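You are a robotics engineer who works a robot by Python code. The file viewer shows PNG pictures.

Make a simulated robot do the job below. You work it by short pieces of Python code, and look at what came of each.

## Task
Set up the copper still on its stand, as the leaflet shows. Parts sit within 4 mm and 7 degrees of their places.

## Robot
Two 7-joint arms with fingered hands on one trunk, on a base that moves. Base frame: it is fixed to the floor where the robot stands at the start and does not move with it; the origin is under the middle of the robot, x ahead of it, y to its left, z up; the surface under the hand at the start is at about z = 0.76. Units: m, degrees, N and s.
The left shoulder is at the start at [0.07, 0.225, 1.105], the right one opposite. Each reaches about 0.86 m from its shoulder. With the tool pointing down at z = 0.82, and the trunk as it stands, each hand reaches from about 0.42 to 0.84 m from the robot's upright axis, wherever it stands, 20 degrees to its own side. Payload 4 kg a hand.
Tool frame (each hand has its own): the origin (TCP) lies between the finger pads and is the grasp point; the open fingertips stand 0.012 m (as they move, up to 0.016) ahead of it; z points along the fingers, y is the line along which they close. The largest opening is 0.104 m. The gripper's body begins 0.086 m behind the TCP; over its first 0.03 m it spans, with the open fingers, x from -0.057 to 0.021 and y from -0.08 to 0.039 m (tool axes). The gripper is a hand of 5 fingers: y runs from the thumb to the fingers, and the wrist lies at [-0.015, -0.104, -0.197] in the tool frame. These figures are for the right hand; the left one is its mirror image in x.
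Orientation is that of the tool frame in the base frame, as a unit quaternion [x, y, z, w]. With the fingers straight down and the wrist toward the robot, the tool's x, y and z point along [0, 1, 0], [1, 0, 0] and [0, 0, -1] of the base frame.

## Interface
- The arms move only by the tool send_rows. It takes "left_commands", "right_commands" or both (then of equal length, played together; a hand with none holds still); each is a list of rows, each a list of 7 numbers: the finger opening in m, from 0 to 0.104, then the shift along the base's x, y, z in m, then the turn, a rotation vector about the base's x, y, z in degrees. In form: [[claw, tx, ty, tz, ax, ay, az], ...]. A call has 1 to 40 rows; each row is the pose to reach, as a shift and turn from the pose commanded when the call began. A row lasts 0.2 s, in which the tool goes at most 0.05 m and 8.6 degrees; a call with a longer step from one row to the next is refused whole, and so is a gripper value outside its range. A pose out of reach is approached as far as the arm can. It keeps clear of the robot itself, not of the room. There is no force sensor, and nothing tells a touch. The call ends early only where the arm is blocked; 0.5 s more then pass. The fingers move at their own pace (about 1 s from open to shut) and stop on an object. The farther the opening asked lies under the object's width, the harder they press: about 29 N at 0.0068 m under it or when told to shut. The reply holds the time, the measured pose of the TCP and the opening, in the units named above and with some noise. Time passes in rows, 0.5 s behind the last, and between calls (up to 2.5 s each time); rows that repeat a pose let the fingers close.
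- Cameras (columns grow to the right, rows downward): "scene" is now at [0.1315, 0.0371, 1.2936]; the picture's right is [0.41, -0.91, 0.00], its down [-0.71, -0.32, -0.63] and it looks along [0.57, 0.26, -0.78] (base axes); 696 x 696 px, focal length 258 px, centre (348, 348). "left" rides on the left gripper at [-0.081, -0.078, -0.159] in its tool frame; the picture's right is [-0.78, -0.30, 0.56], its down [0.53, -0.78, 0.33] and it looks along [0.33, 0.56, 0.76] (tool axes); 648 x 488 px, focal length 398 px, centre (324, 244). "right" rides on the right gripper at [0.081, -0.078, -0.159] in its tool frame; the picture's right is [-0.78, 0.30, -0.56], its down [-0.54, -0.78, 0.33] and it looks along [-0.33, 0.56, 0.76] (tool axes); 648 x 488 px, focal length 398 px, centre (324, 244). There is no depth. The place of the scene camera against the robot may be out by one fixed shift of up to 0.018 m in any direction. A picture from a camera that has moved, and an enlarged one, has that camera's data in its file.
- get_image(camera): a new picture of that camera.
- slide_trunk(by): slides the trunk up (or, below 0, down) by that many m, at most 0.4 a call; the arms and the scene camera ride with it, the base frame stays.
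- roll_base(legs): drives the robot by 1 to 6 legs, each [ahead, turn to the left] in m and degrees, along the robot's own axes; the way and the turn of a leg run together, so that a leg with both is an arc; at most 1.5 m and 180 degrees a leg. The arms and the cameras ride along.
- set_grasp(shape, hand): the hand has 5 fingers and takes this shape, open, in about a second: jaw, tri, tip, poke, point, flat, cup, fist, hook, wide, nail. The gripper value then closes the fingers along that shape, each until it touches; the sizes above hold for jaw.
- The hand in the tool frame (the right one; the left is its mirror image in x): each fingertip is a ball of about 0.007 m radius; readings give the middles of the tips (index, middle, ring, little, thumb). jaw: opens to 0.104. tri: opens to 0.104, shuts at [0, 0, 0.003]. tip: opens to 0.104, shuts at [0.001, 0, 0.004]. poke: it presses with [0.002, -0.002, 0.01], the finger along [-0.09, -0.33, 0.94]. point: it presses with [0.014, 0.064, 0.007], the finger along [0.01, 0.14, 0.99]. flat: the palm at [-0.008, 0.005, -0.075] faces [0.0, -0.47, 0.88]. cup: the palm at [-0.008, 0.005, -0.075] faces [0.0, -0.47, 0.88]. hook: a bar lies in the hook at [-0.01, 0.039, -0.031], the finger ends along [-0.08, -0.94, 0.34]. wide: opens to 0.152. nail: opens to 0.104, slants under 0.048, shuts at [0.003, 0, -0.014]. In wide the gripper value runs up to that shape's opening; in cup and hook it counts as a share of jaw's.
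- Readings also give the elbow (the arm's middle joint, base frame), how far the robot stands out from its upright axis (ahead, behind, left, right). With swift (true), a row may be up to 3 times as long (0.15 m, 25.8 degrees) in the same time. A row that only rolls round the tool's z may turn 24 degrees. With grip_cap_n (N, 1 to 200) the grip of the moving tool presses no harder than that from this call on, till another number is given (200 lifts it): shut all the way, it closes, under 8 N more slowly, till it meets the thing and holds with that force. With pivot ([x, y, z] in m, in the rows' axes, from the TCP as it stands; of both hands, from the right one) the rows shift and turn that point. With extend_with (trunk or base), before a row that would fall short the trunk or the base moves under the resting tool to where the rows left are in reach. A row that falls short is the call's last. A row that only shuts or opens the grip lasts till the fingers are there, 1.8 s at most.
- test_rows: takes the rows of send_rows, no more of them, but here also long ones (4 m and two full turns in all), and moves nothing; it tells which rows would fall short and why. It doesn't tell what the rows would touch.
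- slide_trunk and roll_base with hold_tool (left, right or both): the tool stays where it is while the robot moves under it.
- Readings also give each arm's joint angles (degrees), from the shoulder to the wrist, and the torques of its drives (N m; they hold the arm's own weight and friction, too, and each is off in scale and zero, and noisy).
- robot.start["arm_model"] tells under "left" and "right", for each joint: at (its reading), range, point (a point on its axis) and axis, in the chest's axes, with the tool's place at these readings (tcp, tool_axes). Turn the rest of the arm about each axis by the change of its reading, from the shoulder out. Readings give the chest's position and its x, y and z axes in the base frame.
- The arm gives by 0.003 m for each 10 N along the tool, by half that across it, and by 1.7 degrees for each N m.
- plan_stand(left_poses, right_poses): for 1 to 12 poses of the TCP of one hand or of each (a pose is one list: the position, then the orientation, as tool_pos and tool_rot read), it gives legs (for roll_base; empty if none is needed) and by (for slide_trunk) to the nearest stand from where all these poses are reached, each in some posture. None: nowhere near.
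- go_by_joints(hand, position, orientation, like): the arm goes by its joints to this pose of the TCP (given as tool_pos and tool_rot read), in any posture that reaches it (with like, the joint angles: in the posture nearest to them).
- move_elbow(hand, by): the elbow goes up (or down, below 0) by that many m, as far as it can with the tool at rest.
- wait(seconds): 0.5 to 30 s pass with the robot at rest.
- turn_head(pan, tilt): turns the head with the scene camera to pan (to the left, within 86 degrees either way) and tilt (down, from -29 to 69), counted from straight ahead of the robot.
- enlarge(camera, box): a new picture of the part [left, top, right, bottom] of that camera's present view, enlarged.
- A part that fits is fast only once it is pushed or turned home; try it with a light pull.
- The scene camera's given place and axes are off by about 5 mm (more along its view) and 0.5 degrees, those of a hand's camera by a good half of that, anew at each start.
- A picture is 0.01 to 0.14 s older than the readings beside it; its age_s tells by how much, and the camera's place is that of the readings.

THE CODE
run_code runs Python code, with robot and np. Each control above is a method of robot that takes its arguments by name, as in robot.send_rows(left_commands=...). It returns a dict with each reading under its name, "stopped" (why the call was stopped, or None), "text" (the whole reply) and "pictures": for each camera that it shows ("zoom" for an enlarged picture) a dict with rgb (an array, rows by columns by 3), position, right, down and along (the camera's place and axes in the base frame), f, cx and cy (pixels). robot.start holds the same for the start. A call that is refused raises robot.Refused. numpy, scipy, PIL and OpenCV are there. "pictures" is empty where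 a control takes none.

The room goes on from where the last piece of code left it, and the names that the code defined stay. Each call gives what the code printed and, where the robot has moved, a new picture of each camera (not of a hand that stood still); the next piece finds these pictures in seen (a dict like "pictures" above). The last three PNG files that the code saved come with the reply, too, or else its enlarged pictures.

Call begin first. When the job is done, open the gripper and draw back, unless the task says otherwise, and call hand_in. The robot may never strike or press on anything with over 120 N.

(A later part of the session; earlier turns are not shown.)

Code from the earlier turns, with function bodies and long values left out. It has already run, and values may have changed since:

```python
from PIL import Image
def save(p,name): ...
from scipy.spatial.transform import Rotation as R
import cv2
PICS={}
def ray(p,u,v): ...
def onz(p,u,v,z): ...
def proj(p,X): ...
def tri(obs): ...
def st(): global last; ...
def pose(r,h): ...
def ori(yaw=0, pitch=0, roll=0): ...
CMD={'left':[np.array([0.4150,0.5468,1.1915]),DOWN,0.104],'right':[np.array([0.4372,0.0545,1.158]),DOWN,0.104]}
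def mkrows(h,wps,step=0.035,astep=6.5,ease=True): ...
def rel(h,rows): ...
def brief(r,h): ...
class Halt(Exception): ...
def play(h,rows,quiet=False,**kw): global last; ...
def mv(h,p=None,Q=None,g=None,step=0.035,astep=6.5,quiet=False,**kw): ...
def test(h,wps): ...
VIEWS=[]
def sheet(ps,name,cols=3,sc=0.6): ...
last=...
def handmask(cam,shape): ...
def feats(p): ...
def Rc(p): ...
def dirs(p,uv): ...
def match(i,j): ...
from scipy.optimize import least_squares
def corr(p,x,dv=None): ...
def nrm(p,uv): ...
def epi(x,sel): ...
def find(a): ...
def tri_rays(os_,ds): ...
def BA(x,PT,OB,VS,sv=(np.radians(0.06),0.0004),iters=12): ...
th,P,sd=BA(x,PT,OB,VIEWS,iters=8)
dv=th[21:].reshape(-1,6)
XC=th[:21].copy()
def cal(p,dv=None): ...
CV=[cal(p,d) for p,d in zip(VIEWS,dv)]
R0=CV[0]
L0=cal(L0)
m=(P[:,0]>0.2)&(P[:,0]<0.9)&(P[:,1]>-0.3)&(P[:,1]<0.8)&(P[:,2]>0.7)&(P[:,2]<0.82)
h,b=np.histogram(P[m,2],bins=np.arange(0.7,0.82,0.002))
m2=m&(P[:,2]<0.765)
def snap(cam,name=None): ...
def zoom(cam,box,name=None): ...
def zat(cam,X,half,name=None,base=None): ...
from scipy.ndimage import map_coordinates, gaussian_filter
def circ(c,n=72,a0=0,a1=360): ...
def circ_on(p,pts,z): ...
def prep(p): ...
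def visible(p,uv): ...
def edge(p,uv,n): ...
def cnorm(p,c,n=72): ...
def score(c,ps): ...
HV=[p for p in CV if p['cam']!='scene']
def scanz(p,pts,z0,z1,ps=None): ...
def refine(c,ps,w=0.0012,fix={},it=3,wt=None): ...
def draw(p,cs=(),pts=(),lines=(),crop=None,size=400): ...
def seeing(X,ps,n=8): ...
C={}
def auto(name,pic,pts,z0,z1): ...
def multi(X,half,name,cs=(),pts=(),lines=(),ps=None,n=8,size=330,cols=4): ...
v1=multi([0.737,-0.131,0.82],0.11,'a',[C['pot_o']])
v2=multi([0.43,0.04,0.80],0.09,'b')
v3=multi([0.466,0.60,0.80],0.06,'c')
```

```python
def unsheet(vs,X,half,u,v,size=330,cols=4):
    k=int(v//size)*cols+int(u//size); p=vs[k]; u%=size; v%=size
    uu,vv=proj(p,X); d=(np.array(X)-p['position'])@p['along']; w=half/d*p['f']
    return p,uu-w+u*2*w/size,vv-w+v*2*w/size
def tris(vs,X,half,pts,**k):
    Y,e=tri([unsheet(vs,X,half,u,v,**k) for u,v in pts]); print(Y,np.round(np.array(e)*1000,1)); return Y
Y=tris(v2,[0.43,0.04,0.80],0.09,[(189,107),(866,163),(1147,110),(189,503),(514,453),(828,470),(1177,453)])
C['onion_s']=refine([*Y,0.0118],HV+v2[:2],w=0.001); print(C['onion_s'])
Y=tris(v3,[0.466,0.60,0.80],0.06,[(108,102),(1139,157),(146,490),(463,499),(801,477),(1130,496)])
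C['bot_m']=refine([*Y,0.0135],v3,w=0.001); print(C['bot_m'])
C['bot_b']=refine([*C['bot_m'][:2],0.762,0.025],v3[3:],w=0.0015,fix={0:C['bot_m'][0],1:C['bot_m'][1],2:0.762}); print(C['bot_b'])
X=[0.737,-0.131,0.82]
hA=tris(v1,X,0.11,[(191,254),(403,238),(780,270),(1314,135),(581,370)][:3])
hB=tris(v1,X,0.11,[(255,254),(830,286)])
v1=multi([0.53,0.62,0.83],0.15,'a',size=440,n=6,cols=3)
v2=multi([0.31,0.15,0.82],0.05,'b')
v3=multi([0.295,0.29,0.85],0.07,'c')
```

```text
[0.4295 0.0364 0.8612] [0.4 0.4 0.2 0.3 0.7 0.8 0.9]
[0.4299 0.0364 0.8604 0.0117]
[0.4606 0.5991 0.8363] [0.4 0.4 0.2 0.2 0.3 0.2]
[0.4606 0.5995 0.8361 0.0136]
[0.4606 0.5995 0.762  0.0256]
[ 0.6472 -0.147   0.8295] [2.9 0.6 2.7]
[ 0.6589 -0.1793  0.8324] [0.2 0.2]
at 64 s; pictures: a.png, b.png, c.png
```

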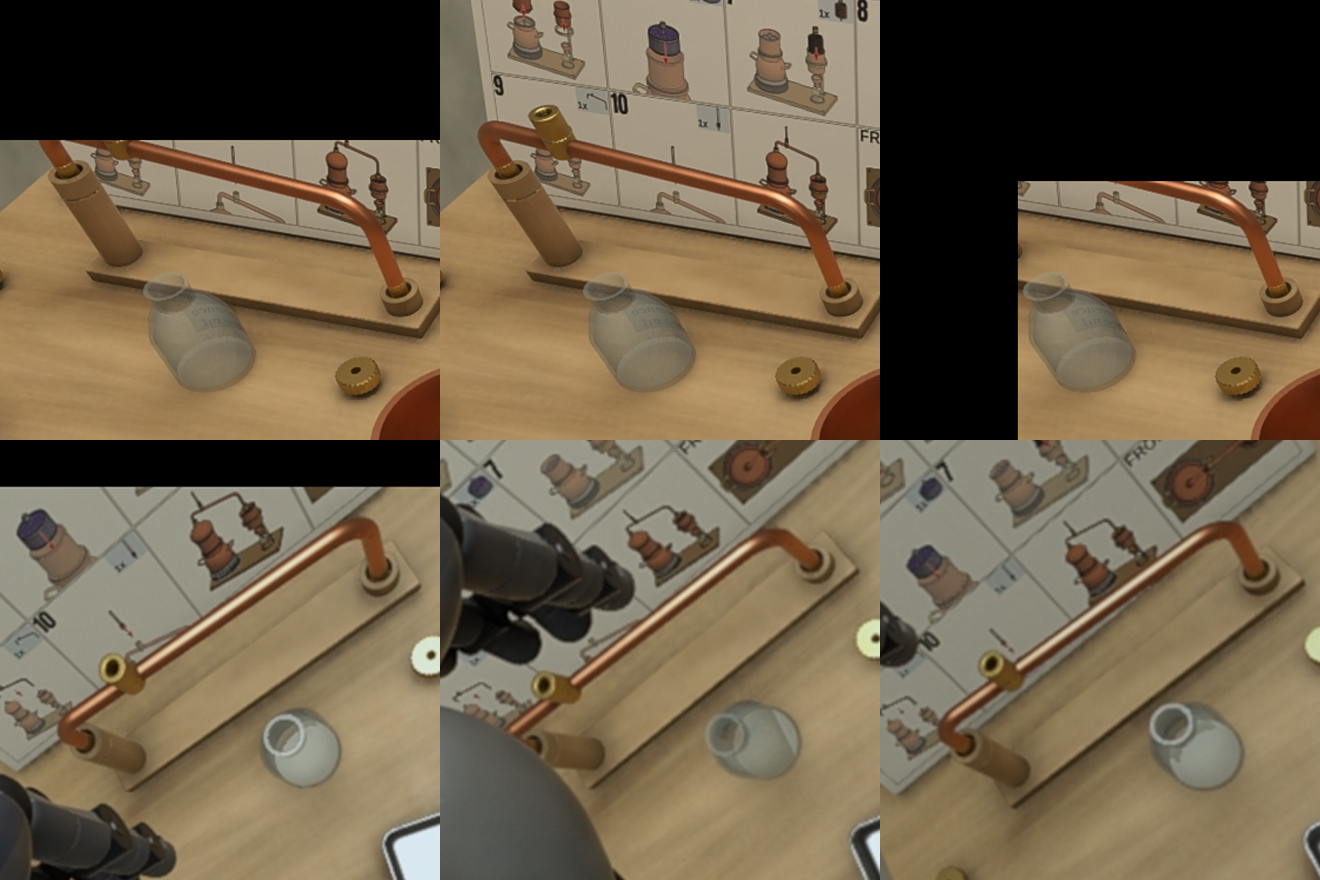

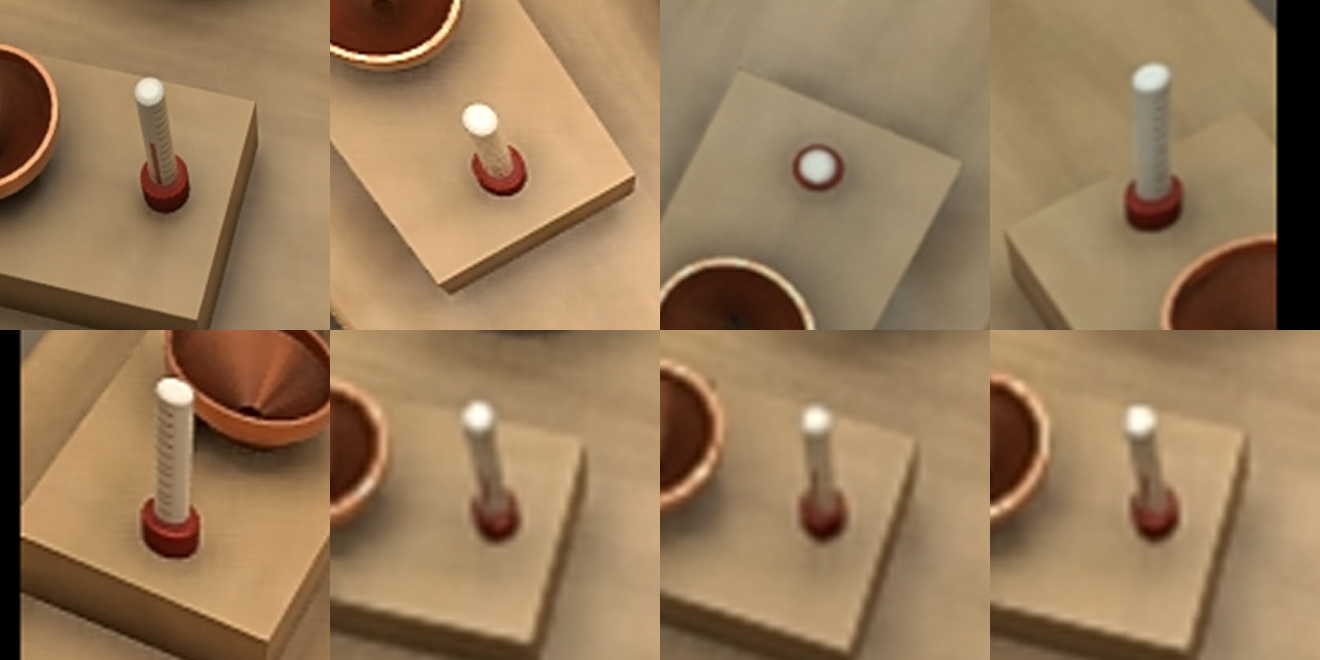

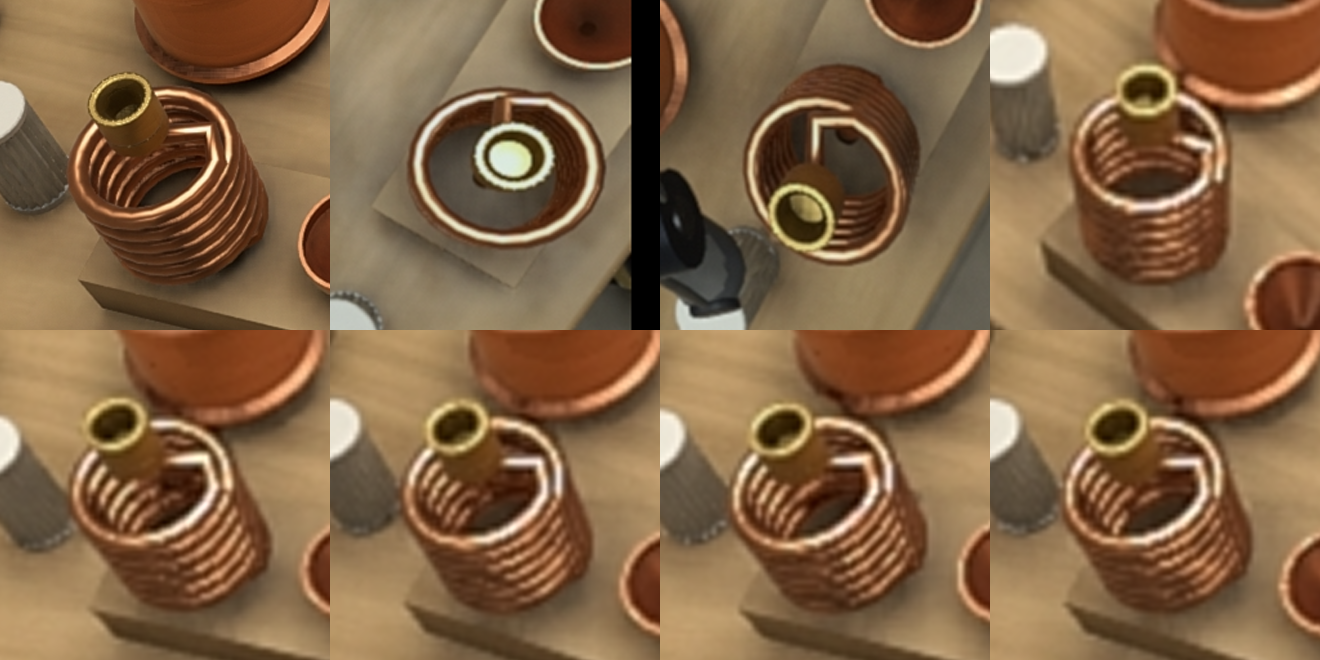

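```python
X=[0.53,0.62,0.83]; k=dict(size=440,cols=3)
PW=tris(v1,X,0.15,[(545,113),(112,667),(545,686),(993,665)],**k)
PR=tris(v1,X,0.15,[(839,292),(379,572),(815,561),(1257,571)],**k)
PL=tris(v1,X,0.15,[(511,174),(84,745),(962,746)],**k)
X=[0.31,0.15,0.82]
TH=tris(v2,X,0.05,[(149,91),(480,119),(818,166),(1151,77),(175,390)])
print(tris(v2,X,0.05,[(165,178),(499,168),(818,167),(1153,195),(171,518)]))
print(tris(v2,X,0.05,[(254,101),(633,176),(741,70),(1005,233)]))
print(tris(v2,X,0.05,[(197,319),(440,284),(961,161),(268,640)]))
X=[0.295,0.29,0.85]
print(tris(v3,X,0.07,[(212,130),(500,100),(818,121)]))
LC=np.array([0.60,0.46,0.80])
zat('left',[0.61,0.46,0.80],0.05,'a'); zat('left',[0.60,0.62,0.95],0.09,'b'); zat('left',[0.60,0.54,0.83],0.08,'c')
```

```text
[0.5264 0.6674 0.9047] [0.8 0.9 0.6 1.1]
[0.5474 0.5041 0.7857] [0.3 1.  1.4 0.7]
[0.5211 0.7313 0.8451] [0.5 1.8 1.5]
[0.311  0.1518 0.8679] [0.1 0.2 0.1 0.2 0.1]
[0.3111 0.1516 0.8067] [0.2 0.2 0.3 0.3 0.4]
[0.3111 0.1516 0.8067]
[0.3487 0.1372 0.7931] [0.9 0.8 0.5 0.5]
[0.3487 0.1372 0.7931]
[0.2958 0.1372 0.7602] [ 8.  19.5 22.2 48.8]
[0.2958 0.1372 0.7602]
[0.3086 0.27   0.8695] [0.1 1.2 1.3]
[0.3086 0.27   0.8695]
at 64 s; pictures: a.png, b.png, c.png
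```

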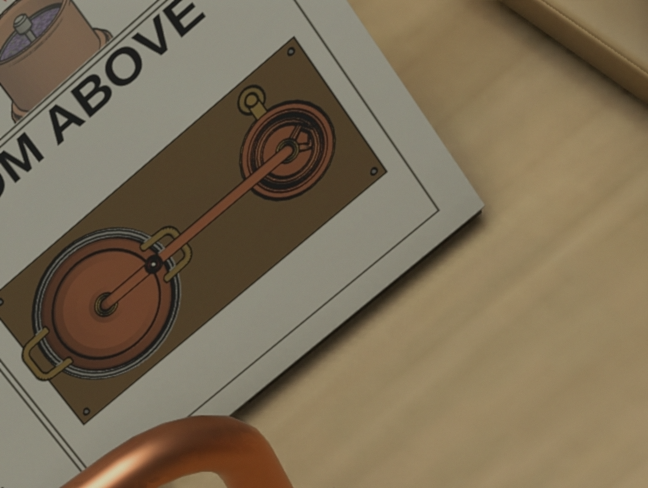

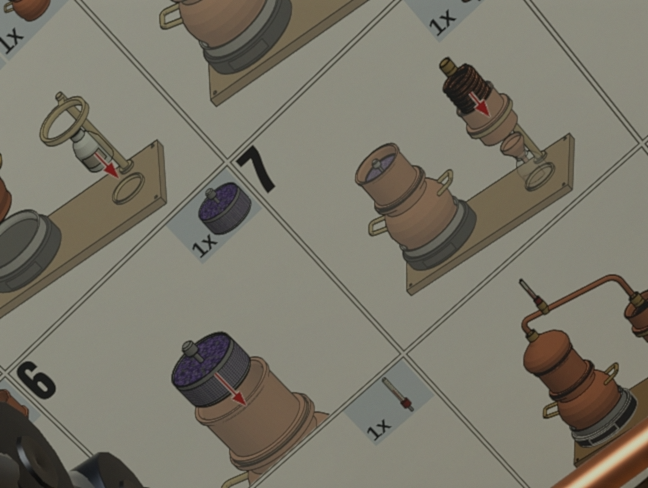

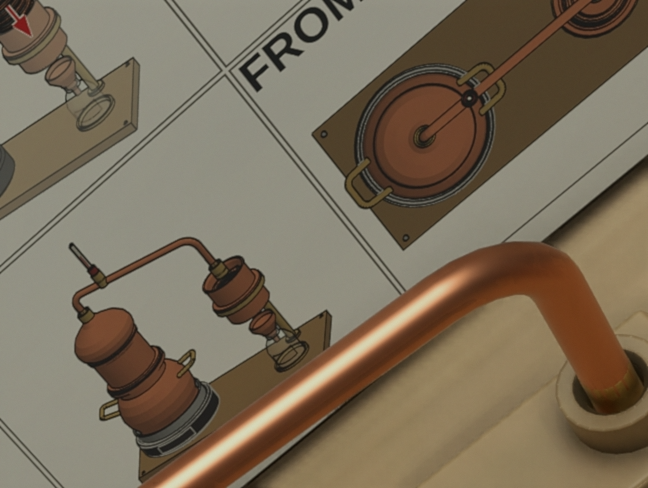

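```python
src=np.float32([[0,301],[291,51],[374,171],[86,411]]); k=3.2
dst=np.float32([[60,60],[60+360*k,60],[60+360*k,60+166*k],[60,60+166*k]])
H=cv2.getPerspectiveTransform(src,dst); Image.fromarray(cv2.warpPerspective(PICS['a']['rgb'],H,(1290,660),flags=cv2.INTER_CUBIC)).save('a.png')
def zr(name,pic,pts,cen):
    # z and r of a circle with known centre from points in one picture
    p=PICS[pic] if isinstance(pic,str) else pic
    f=lambda v:[np.linalg.norm(onz(p,u,w,v[0])[:2]-cen[:2])-v[1] for u,w in pts]
    s=least_squares(f,[cen[2],cen[3]]); C[name]=np.r_[cen[:2],s.x]; print(name,C[name],np.round(s.fun*1000,1))
zr('pot_i','s_pot',[(276,195),(350,147),(512,252),(450,297),(330,265),(450,180)],C['pot_o'])
zr('pot_ledge_i','s_pot',[(284,215),(330,200),(400,215),(457,280)],C['pot_o'])
zr('pot_ledge_o','s_pot',[(279,203),(330,189),(410,207),(479,282)],C['pot_o'])
zr('pot_base','s_pot',[(137,375),(165,432),(230,478),(320,498),(400,478)],C['pot_o'])
zr('col_i','s_col',[(41,412),(190,303),(282,380),(140,480)],C['col_o'])
zr('col_fl','s_col',[(66,510),(100,570),(180,597),(270,570),(323,480)],C['col_o'])
zr('col_ledge_i','s_col',[(122,478),(150,445),(200,424),(252,437)],C['col_o'])
zr('col_ledge_o','s_col',[(90,465),(130,420),(200,400),(268,415)],C['col_o'])
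zr('heat_fl','s_col',[(391,200),(440,125),(525,106),(610,130),(655,200)],C['heat_o'])
zr('heat_b','s_col',[(357,265),(400,330),(470,365),(550,372),(640,345),(690,275)],C['heat_o'])
zr('uring_i','s_ring',[(328,143),(430,82),(563,165),(460,223),(370,201)],C['uring_o'])
zr('uring_b','s_ring',[(305,165),(340,220),(400,250),(470,259),(545,240),(583,190)],C['uring_o'])
zr('sring_i','s_ring',[(276,475),(335,427),(408,480),(350,524)],C['sring_o'])
zr('cup_fl','s_cup',[(113,298),(135,335),(190,347),(290,315),(361,245),(345,200)],C['cup_o'])
zr('cup_b','s_cup',[(225,388),(270,400),(340,380),(398,315)],C['cup_o'])
zr('cup_i','s_cup',[(69,228),(225,133),(279,160),(135,259)],C['cup_o'])
zr('gask_i','s_rings',[(264,235),(350,177),(521,325),(450,392)],C['gask_o'])
zr('coil_si','s_holder',[(90,200),(124,170),(154,192),(119,222)],C['coil_s'])
v1=multi([0.432,0.193,0.80],0.055,'b'); v2=multi([0.812,0.198,0.775],0.055,'c')
```

```text
pot_i [ 0.7371 -0.1308  0.8706  0.0444] [-0.3  1.4  0.7  0.2 -0.4 -1.6]
pot_ledge_i [ 0.7371 -0.1308  0.8504  0.0353] [ 0.4 -0.3  0.3 -0.4]
pot_ledge_o [ 0.7371 -0.1308  0.8518  0.0413] [-0.8 -0.8  0.3  1.2]
pot_base [ 0.7371 -0.1308  0.7645  0.0618] [-1.2  0.4  0.6 -0.6  0.9]
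col_i [0.4199 0.3525 0.8463 0.045 ] [ 0.2 -0.3  0.5 -0.4]
col_fl [0.4199 0.3525 0.7799 0.0523] [ 0.4 -1.6 -0.2  0.9  0.5]
col_ledge_i [0.4199 0.3525 1.296  0.4183] [0. 0. 0. 0.]
col_ledge_o [0.4199 0.3525 1.296  0.4183] [0. 0. 0. 0.]
heat_fl [0.6055 0.2904 0.8177 0.06  ] [-0.   1.2  0.1 -1.5  0.2]
heat_b [0.6055 0.2904 0.7825 0.0792] [ 0.1 -2.2 -1.2  0.5  2.6  0.2]
uring_i [0.6346 0.0674 0.9554 0.0418] [-0.   0.4 -0.7 -1.1  1.5]
uring_b [0.6346 0.0674 0.9471 0.0497] [-1.   0.5  0.8 -0.2 -1.1  1. ]
sring_i [0.6344 0.0674 0.7816 0.0293] [ 0.4 -0.  -0.2 -0.2]
cup_fl [0.3211 0.7262 0.8106 0.0468] [ 0.5 -0.4  0.4 -0.4  0.6 -0.7]
cup_b [0.3211 0.7262 1.296  0.7052] [0. 0. 0. 0.]
cup_i [0.3211 0.7262 0.8513 0.0368] [ 0.7 -0.7  0.3 -0.4]
gask_i [ 0.5167 -0.1685  0.768   0.0441] [ 1.6  0.2 -0.2 -1.6]
coil_si [0.2933 0.2907 0.9065 0.0092] [-0.1  0.   0.3 -0.2]
at 64 s; pictures: a.png, b.png, c.png
```

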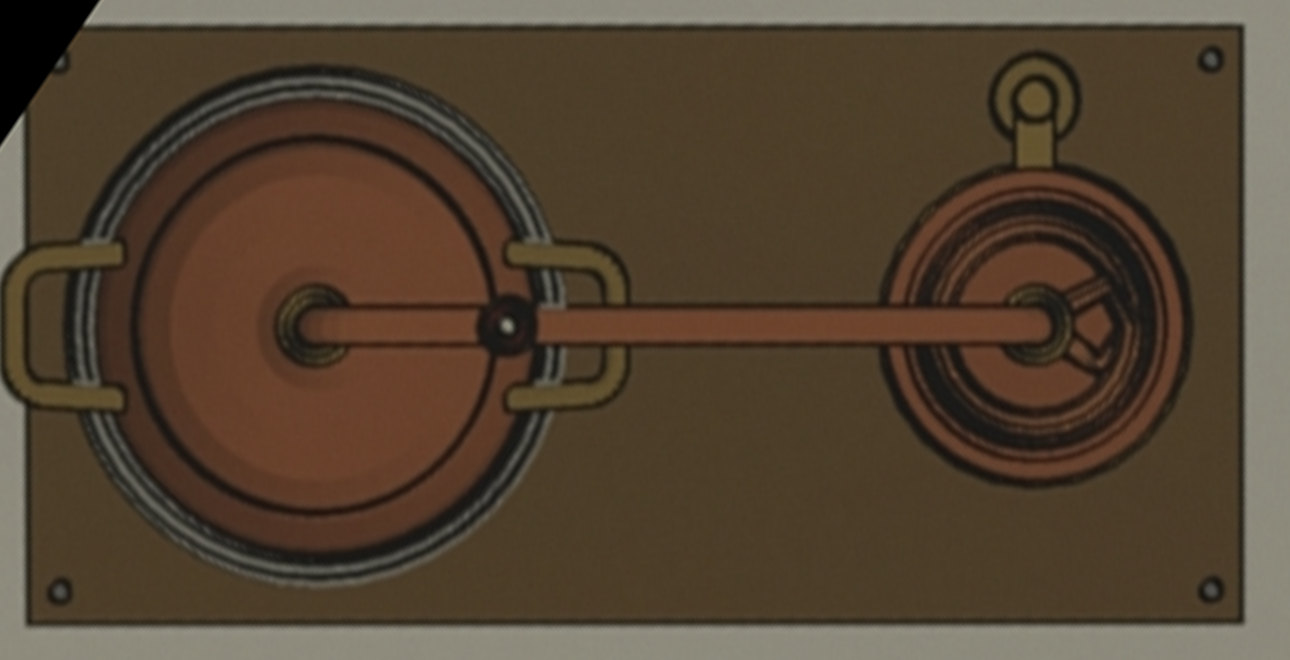

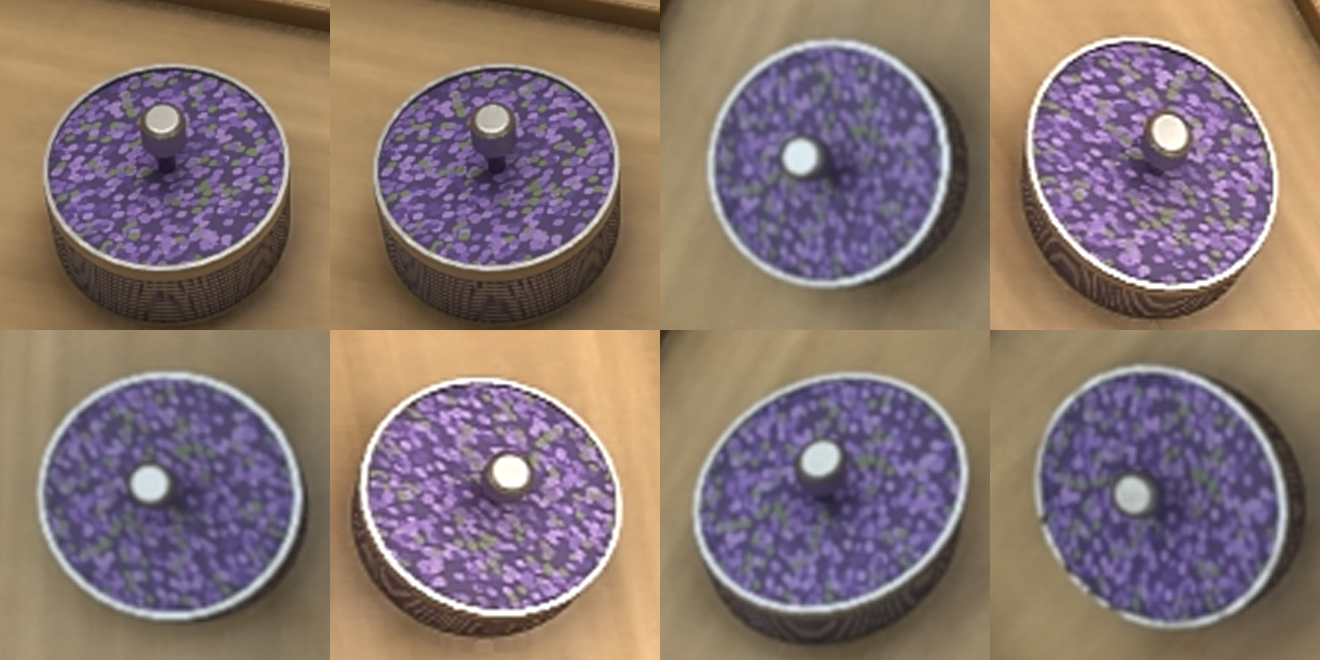

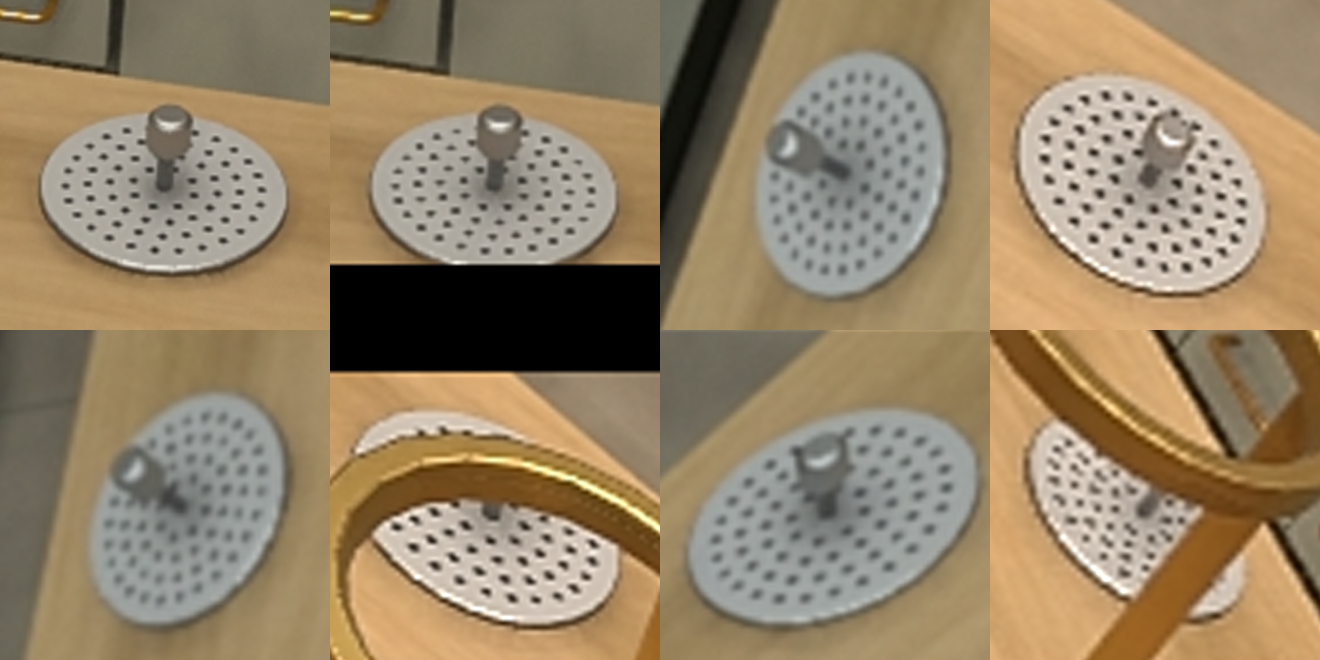

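```python
BK=tris(v1,[0.432,0.193,0.80],0.055,[(161,119),(800,157),(1167,132),(149,484),(511,474),(820,459)])
SK=tris(v2,[0.812,0.198,0.775],0.055,[(171,116),(787,141),(1170,128),(131,468),(822,449)])
print(test('right',[([0.45,-0.05,1.12],ori(90,0),None)]))
mv('right',[0.45,-0.05,1.12],ori(90,0))
last=robot.turn_head(pan=-15,tilt=20)
def grip(h,g,n=1,**kw):
    p,Q,_=CMD[h]; r=play(h,[(p,Q,g)]*n,quiet=True,**kw); return r
def shape(h,s):
    global last
    last=robot.set_grasp(shape=s,hand=h); CMD[h][2]=0.152 if s=='wide' else 0.104; return last
ims=[];HS={}
for s,gs in [('jaw',[0.05,0.014]),('tri',[0.05,0.014]),('tip',[0.104,0.05,0.014]),('nail',[0.048,0.02,0.008]),('wide',[0.152,0.11])]:
    shape('right',s)
    for g in gs:
        r=grip('right',g); st(); print(s,g,last['right_finger_gap'],last['right_fingertips'])
        p=zat('scene',[0.45,-0.07,1.17],0.13); HS[s,g]=p
        im=p['rgb'].copy(); cv2.putText(im,f'{s} {g}',(10,40),0,1.3,(255,255,0),3); ims.append(im)
sheet(ims,'a',cols=4,sc=0.5)
```

```text
[0.4326 0.1928 0.8256] [0.4 0.1 0.8 0.2 0.7 0.2]
[0.8118 0.1977 0.7939] [0.8 1.7 1.7 1.1 0.9]
every row is in reach
right fingertips at the last pose, as now bent (base frame): [[0.443, 0.009, 1.117], [0.46, 0.01, 1.116], [0.477, 0.01, 1.12], [0.492, 0.008, 1.139], [0.45, -0.108, 1.118]]
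right pos [ 0.4486 -0.0487  1.1202] err mm [-1.4  1.3  0.2] deg [-0.23  0.34 -0.11] gap 0.1036 q [105.4, 36.0, -72.4, 97.2, 120.9, -79.9, -21.1] trunk 1.1056 stop None
jaw 0.05 0.0495 [[0.0058, 0.0325, 0.0037], [-0.0109, 0.0323, 0.0036], [-0.0262, 0.0324, -0.0003], [-0.0414, 0.0345, -0.0124], [-0.0008, -0.0327, 0.0026]]
jaw 0.014 0.0131 [[0.0063, 0.0143, 0.0045], [-0.0116, 0.0144, 0.0035], [-0.0274, 0.0147, 0.0001], [-0.0431, 0.0172, -0.0124], [-0.0004, -0.0147, 0.0032]]
tri 0.05 0.0498 [[0.0085, 0.0317, 0.0044], [-0.009, 0.0324, 0.0041], [-0.0252, -0.0075, -0.0562], [-0.0362, -0.0082, -0.0619], [0.0, -0.0327, 0.003]]
tri 0.014 0.0157 [[0.0091, 0.0132, 0.0041], [-0.0099, 0.014, 0.0032], [-0.0252, -0.0075, -0.0562], [-0.0362, -0.0082, -0.0619], [0.0, -0.0154, 0.003]]
tip 0.104 0.1036 [[0.0009, 0.0569, 0.0031], [-0.0083, -0.0025, -0.047], [-0.0252, -0.0075, -0.0562], [-0.0362, -0.0082, -0.0619], [0.0001, -0.0602, 0.0015]]
tip 0.05 0.0494 [[0.0002, 0.0316, 0.0027], [-0.0083, -0.0025, -0.047], [-0.025, -0.007, -0.0554], [-0.0374, -0.0079, -0.0624], [0.0002, -0.033, 0.0025]]
tip 0.014 0.0138 [[0.0017, 0.0144, 0.0033], [-0.0096, -0.004, -0.0459], [-0.025, -0.007, -0.0554], [-0.0366, -0.0071, -0.0606], [0.0001, -0.0148, 0.0025]]
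nail 0.048 0.048 [[0.0008, 0.0311, -0.0144], [-0.0096, -0.004, -0.0459], [-0.025, -0.007, -0.0554], [-0.0372, -0.008, -0.0623], [0.0015, -0.0321, -0.015]]
nail 0.02 0.0204 [[0.0016, 0.0172, -0.0149], [-0.0084, -0.0034, -0.0463], [-0.025, -0.007, -0.0543], [-0.0372, -0.0075, -0.0625], [0.0025, -0.0184, -0.0145]]
nail 0.008 0.0087 [[0.0026, 0.0119, -0.0144], [-0.0084, -0.0034, -0.0463], [-0.0253, -0.0063, -0.0555], [-0.0372, -0.0075, -0.0625], [0.0025, -0.0125, -0.0155]]
wide 0.152 0.1517 [[0.0062, 0.0836, -0.0156], [-0.0111, 0.0822, -0.0131], [-0.0286, 0.0838, -0.0173], [-0.0468, 0.0784, -0.0379], [-0.0001, -0.0843, -0.015]]
wide 0.11 0.1112 [[0.0054, 0.0616, 0.0007], [-0.0114, 0.0603, 0.0014], [-0.0274, 0.062, -0.0009], [-0.0429, 0.0598, -0.0215], [-0.0007, -0.063, 0.0003]]
at 94 s; pictures: scene, right, a.png
```

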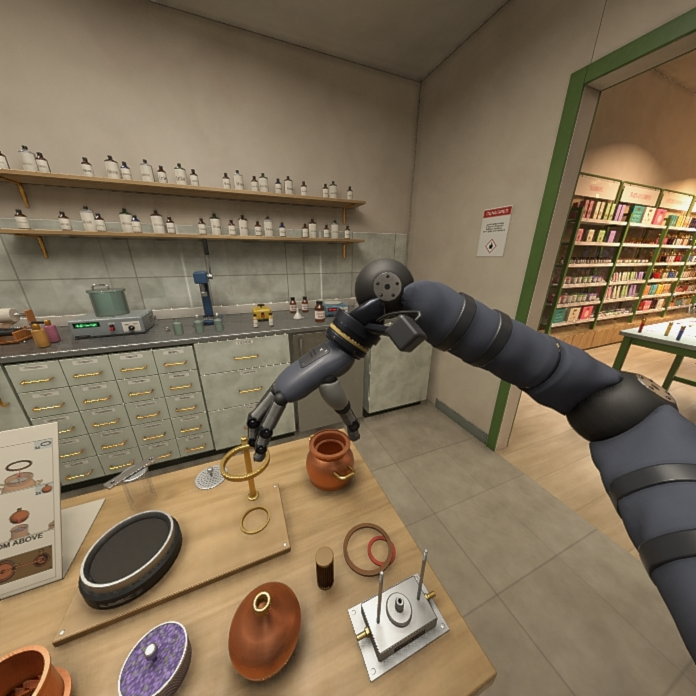

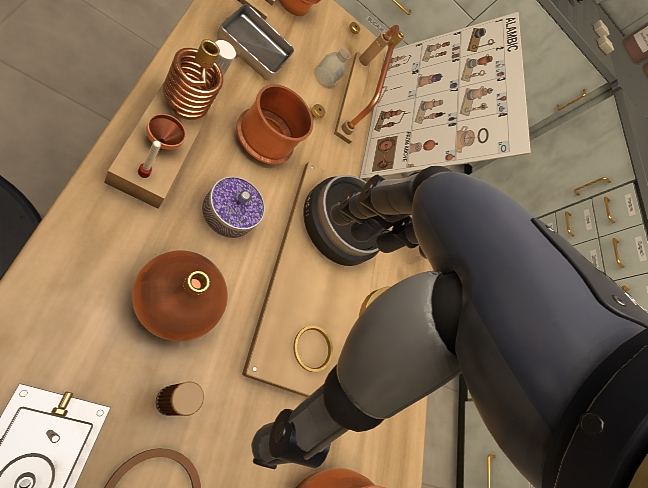

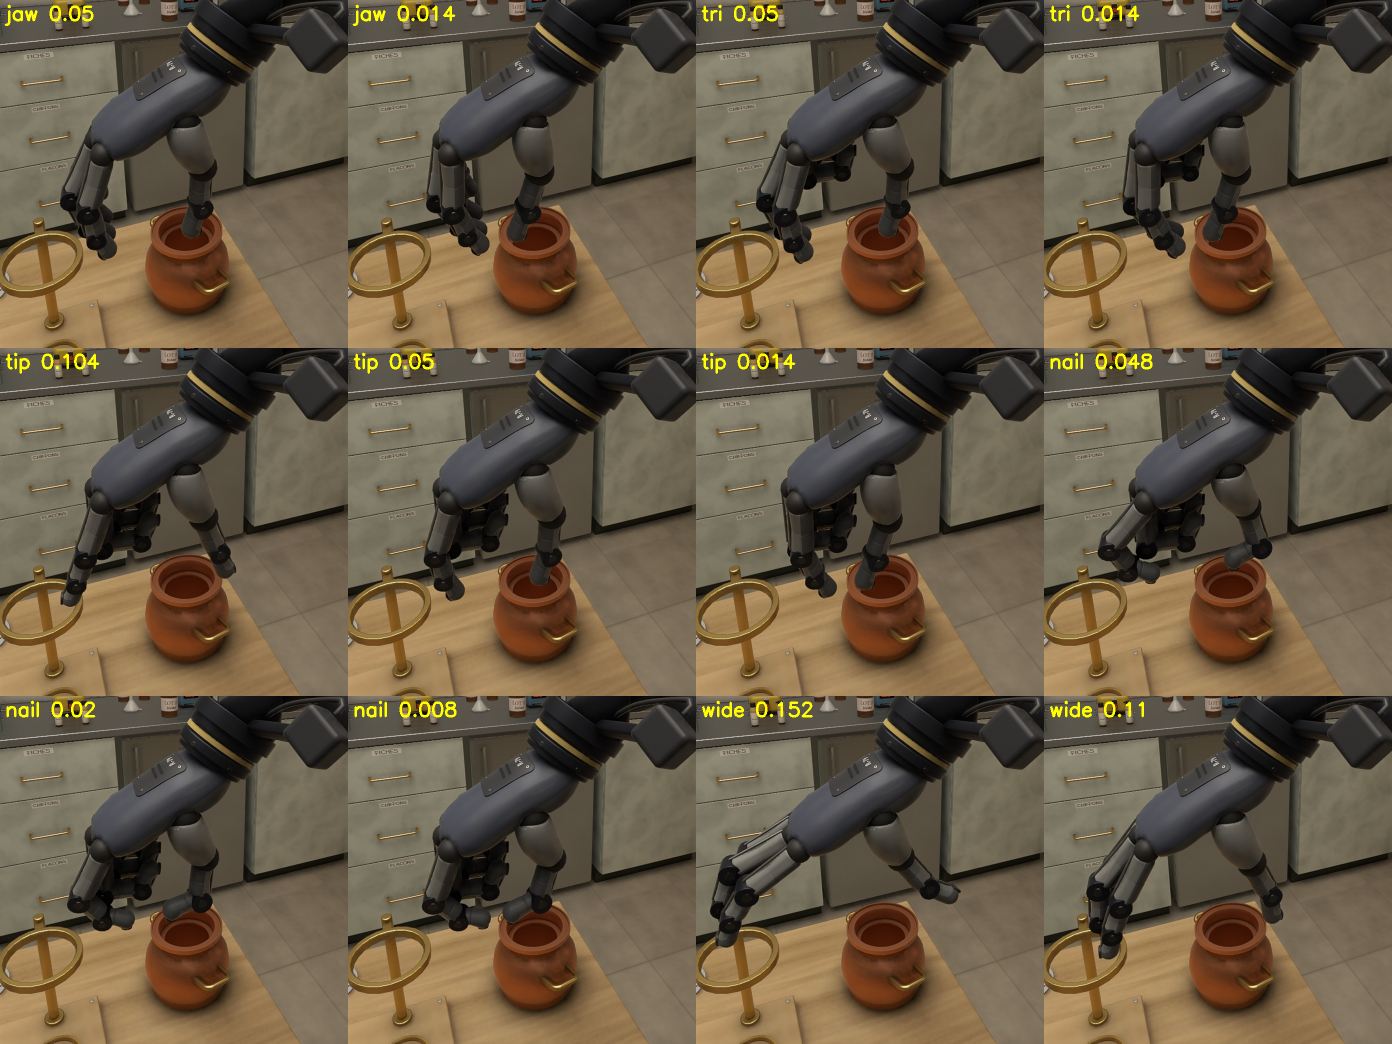

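```python
def tips(r,h):
    p,Q=pose(r,h); return Q.apply(np.array(r[h+'_fingertips']))+p
def drawballs(p,Xs,rad=0.007,im=None):
    im=p['rgb'].copy() if im is None else im
    for X in Xs:
        u,v=proj(p,X); d=(X-p['position'])@p['along']; cv2.circle(im,(int((u-.5)*16),int((v-.5)*16)),int(rad/d*p['f']*16),(0,255,0),1,cv2.LINE_AA,4)
    return im
shape('right','tri'); grip('right',0.024); st()
p=zat('scene',CMD['right'][0]+[0,0,0.01],0.05); a=drawballs(p,tips(last,'right'))
p=zat('right',CMD['right'][0],0.04); b=drawballs(p,tips(last,'right'))
shape('right','tip'); grip('right',0.024); st()
p=zat('scene',CMD['right'][0]+[0,0,0.01],0.05); c=drawballs(p,tips(last,'right'))
p=zat('right',CMD['right'][0],0.04); d=drawballs(p,tips(last,'right'))
sheet([a,c,b,d],'a',cols=2,sc=1)
```

```text
at 101 s; pictures: scene, right, a.png
```

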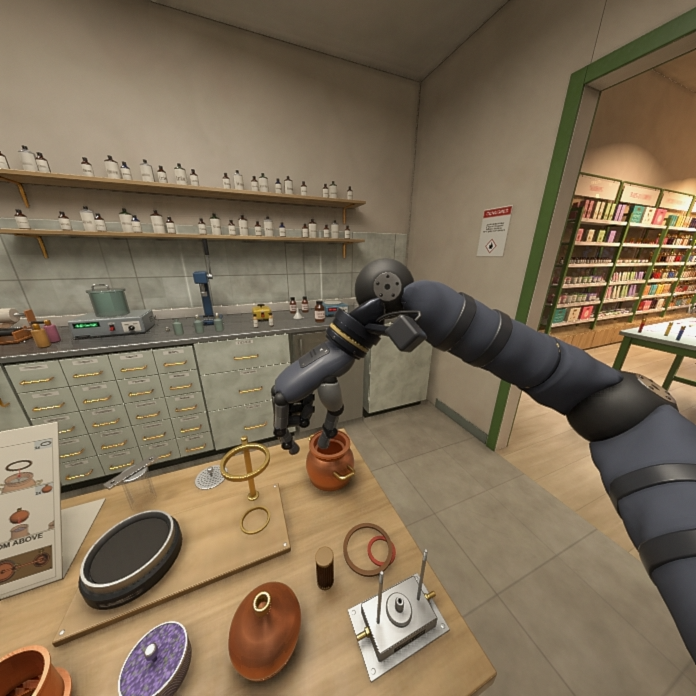

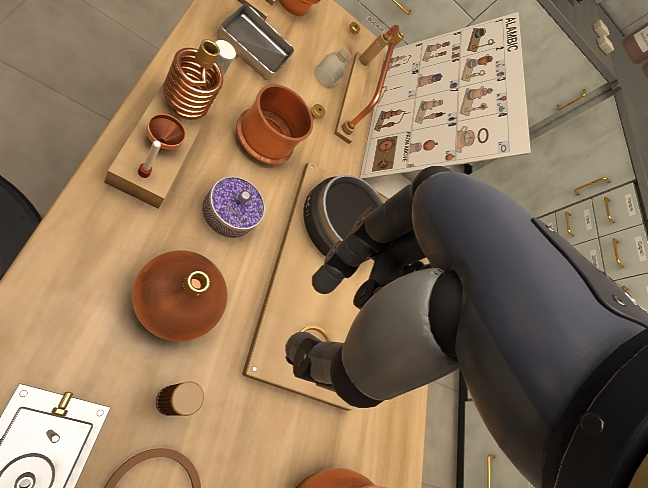

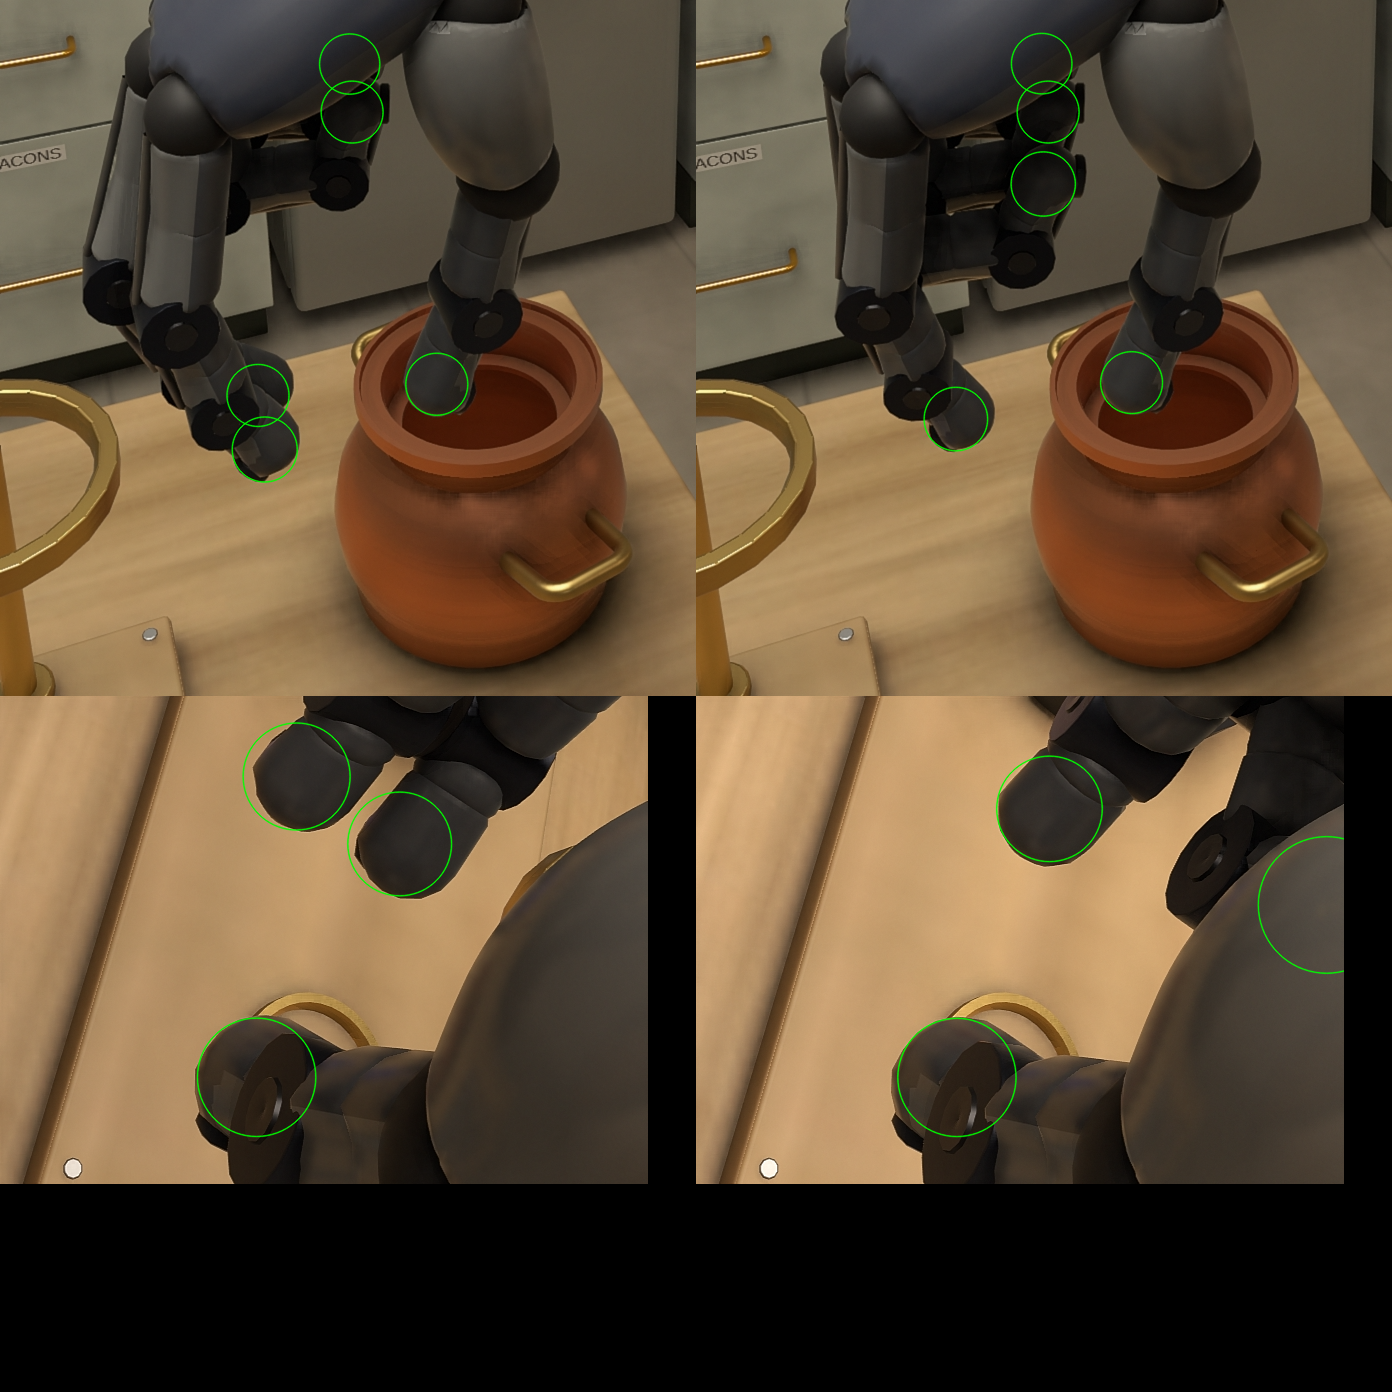

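```python
def seg(a,b,ra,rb=None,n=None):
    a=np.array(a,float);b=np.array(b,float);rb=ra if rb is None else rb
    n=n or max(2,int(np.linalg.norm(b-a)/(0.7*min(ra,rb)))+1); t=np.linspace(0,1,n)[:,None]
    return np.c_[a+(b-a)*t,ra+(rb-ra)*t]
def handmodel(h,s,g):
    y=g/2+0.0072; S=[]; zt=0.0035 if g<=0.104 else 0.0035-(g-0.104)*0.4
    xs={'jaw':[0.006,-0.011,-0.028,-0.043],'wide':[0.006,-0.011,-0.028,-0.044],'tri':[0.009,-0.009],'tip':[0.001],'nail':[0.002]}[s]
    mcp=[[0.010,0.029,-0.070],[-0.010,0.031,-0.073],[-0.029,0.028,-0.075],[-0.046,0.022,-0.080]]
    for k in range(4):
        m=np.array(mcp[k])
        if k<len(xs):
            t=np.array([xs[k],y,zt-[0,0,0.004,0.018][k]-(0.018 if s=='nail' else 0)]); u=(t-m)/np.linalg.norm(t-m); nn=np.array([0,u[2],-u[1]])
            bul=(0.011 if g<0.08 else 0.008)*(1.8 if s=='nail' else 1)
            pip=m+(t-m)*0.55+nn*bul; dip=m+(t-m)*0.85+nn*bul*0.7
            S+=[seg(m,pip,0.010),seg(pip,dip,0.009,0.008),seg(dip,t,0.008,0.007)]
        else:
            pip=m+[0.002,-0.002,0.040]; dip=pip+[0,-0.022,0]; t=dip+[0,-0.010,-0.014]
            S+=[seg(m,pip,0.010),seg(pip,dip,0.009),seg(dip,t,0.008)]
    t=np.array([0,-y-0.001,zt-0.001-(0.018 if s=='nail' else 0)]); b=np.array([0.002,-0.032,-0.088]); u=(t-b)/np.linalg.norm(t-b); nn=np.array([0,-u[2],u[1]])
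    m=b+(t-b)*0.45+nn*0.011; ip=b+(t-b)*0.8+nn*(0.009 if s!='nail' else 0.02)
    S+=[seg(b,m,0.017,0.014),seg(m,ip,0.011,0.009),seg(ip,t,0.009,0.0075)]
    for x_ in [0.006,-0.017,-0.040]: S.append(seg([x_,0.018,-0.082],[x_*0.8-0.003,-0.04,-0.122],0.018,0.021))
    S.append(seg([-0.015,-0.062,-0.141],[-0.015,-0.104,-0.197],0.042,0.048))
    S.append(np.array([[0.086,-0.086,-0.170,0.028]])); S.append(seg([0.02,-0.07,-0.15],[0.08,-0.086,-0.175],0.012))
    S=np.vstack(S)
    if h=='left': S[:,0]*=-1
    return S
def handworld(h,s,g,p,Q):
    S=handmodel(h,s,g); return np.c_[Q.apply(S[:,:3])+p,S[:,3]]
def drawS(p,S):
    im=p['rgb'].copy()
    for s_ in S: drawballs(p,[s_[:3]],s_[3],im)
    return im
ims=[]
for k in [('jaw',0.05),('tri',0.014),('tip',0.104),('wide',0.11)]:
    p=HS[k]; ims.append(drawS(p,handworld('right',*k,*pose(p['rd'],'right'))))
shape('right','tri'); grip('right',0.06)
for Q in [ori(20,0),ori(90,0,45)]:
    print(test('right',[([0.48,-0.05,1.10],Q,None)])[:200])
mv('right',[0.48,-0.05,1.10],ori(20,0)); st(); p=zat('scene',CMD['right'][0]+[-0.03,0,0.08],0.17); ims.append(drawS(p,handworld('right','tri',0.06,*pose(last,'right'))))
mv('right',[0.48,-0.05,1.10],ori(140,0,0)*R.from_euler('y',50,degrees=True)) if False else None
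sheet(ims,'a',cols=3,sc=0.7)
```

```text
every row is in reach
right fingertips at the last pose, as now bent (base frame): [[0.51, -0.029, 1.096], [0.517, -0.045, 1.096], [0.481, -0.075, 1.156], [0.485, -0.087, 1.162], [0.447, -0.061, 1.097
every row is in reach
right fingertips at the last pose, as now bent (base frame): [[0.47, -0.013, 1.104], [0.483, -0.012, 1.091], [0.537, -0.056, 1.122], [0.55, -0.057, 1.118], [0.477, -0.084, 1.098]
right pos [ 0.4801 -0.0487  1.0992] err mm [ 0.1  1.3 -0.8] deg [ 0.09 -0.07  0.2 ] gap 0.0602 q [121.7, 34.8, -90.5, 112.0, 89.0, -77.0, 60.5] trunk 1.104 stop None
at 107 s; pictures: scene, right, a.png
```

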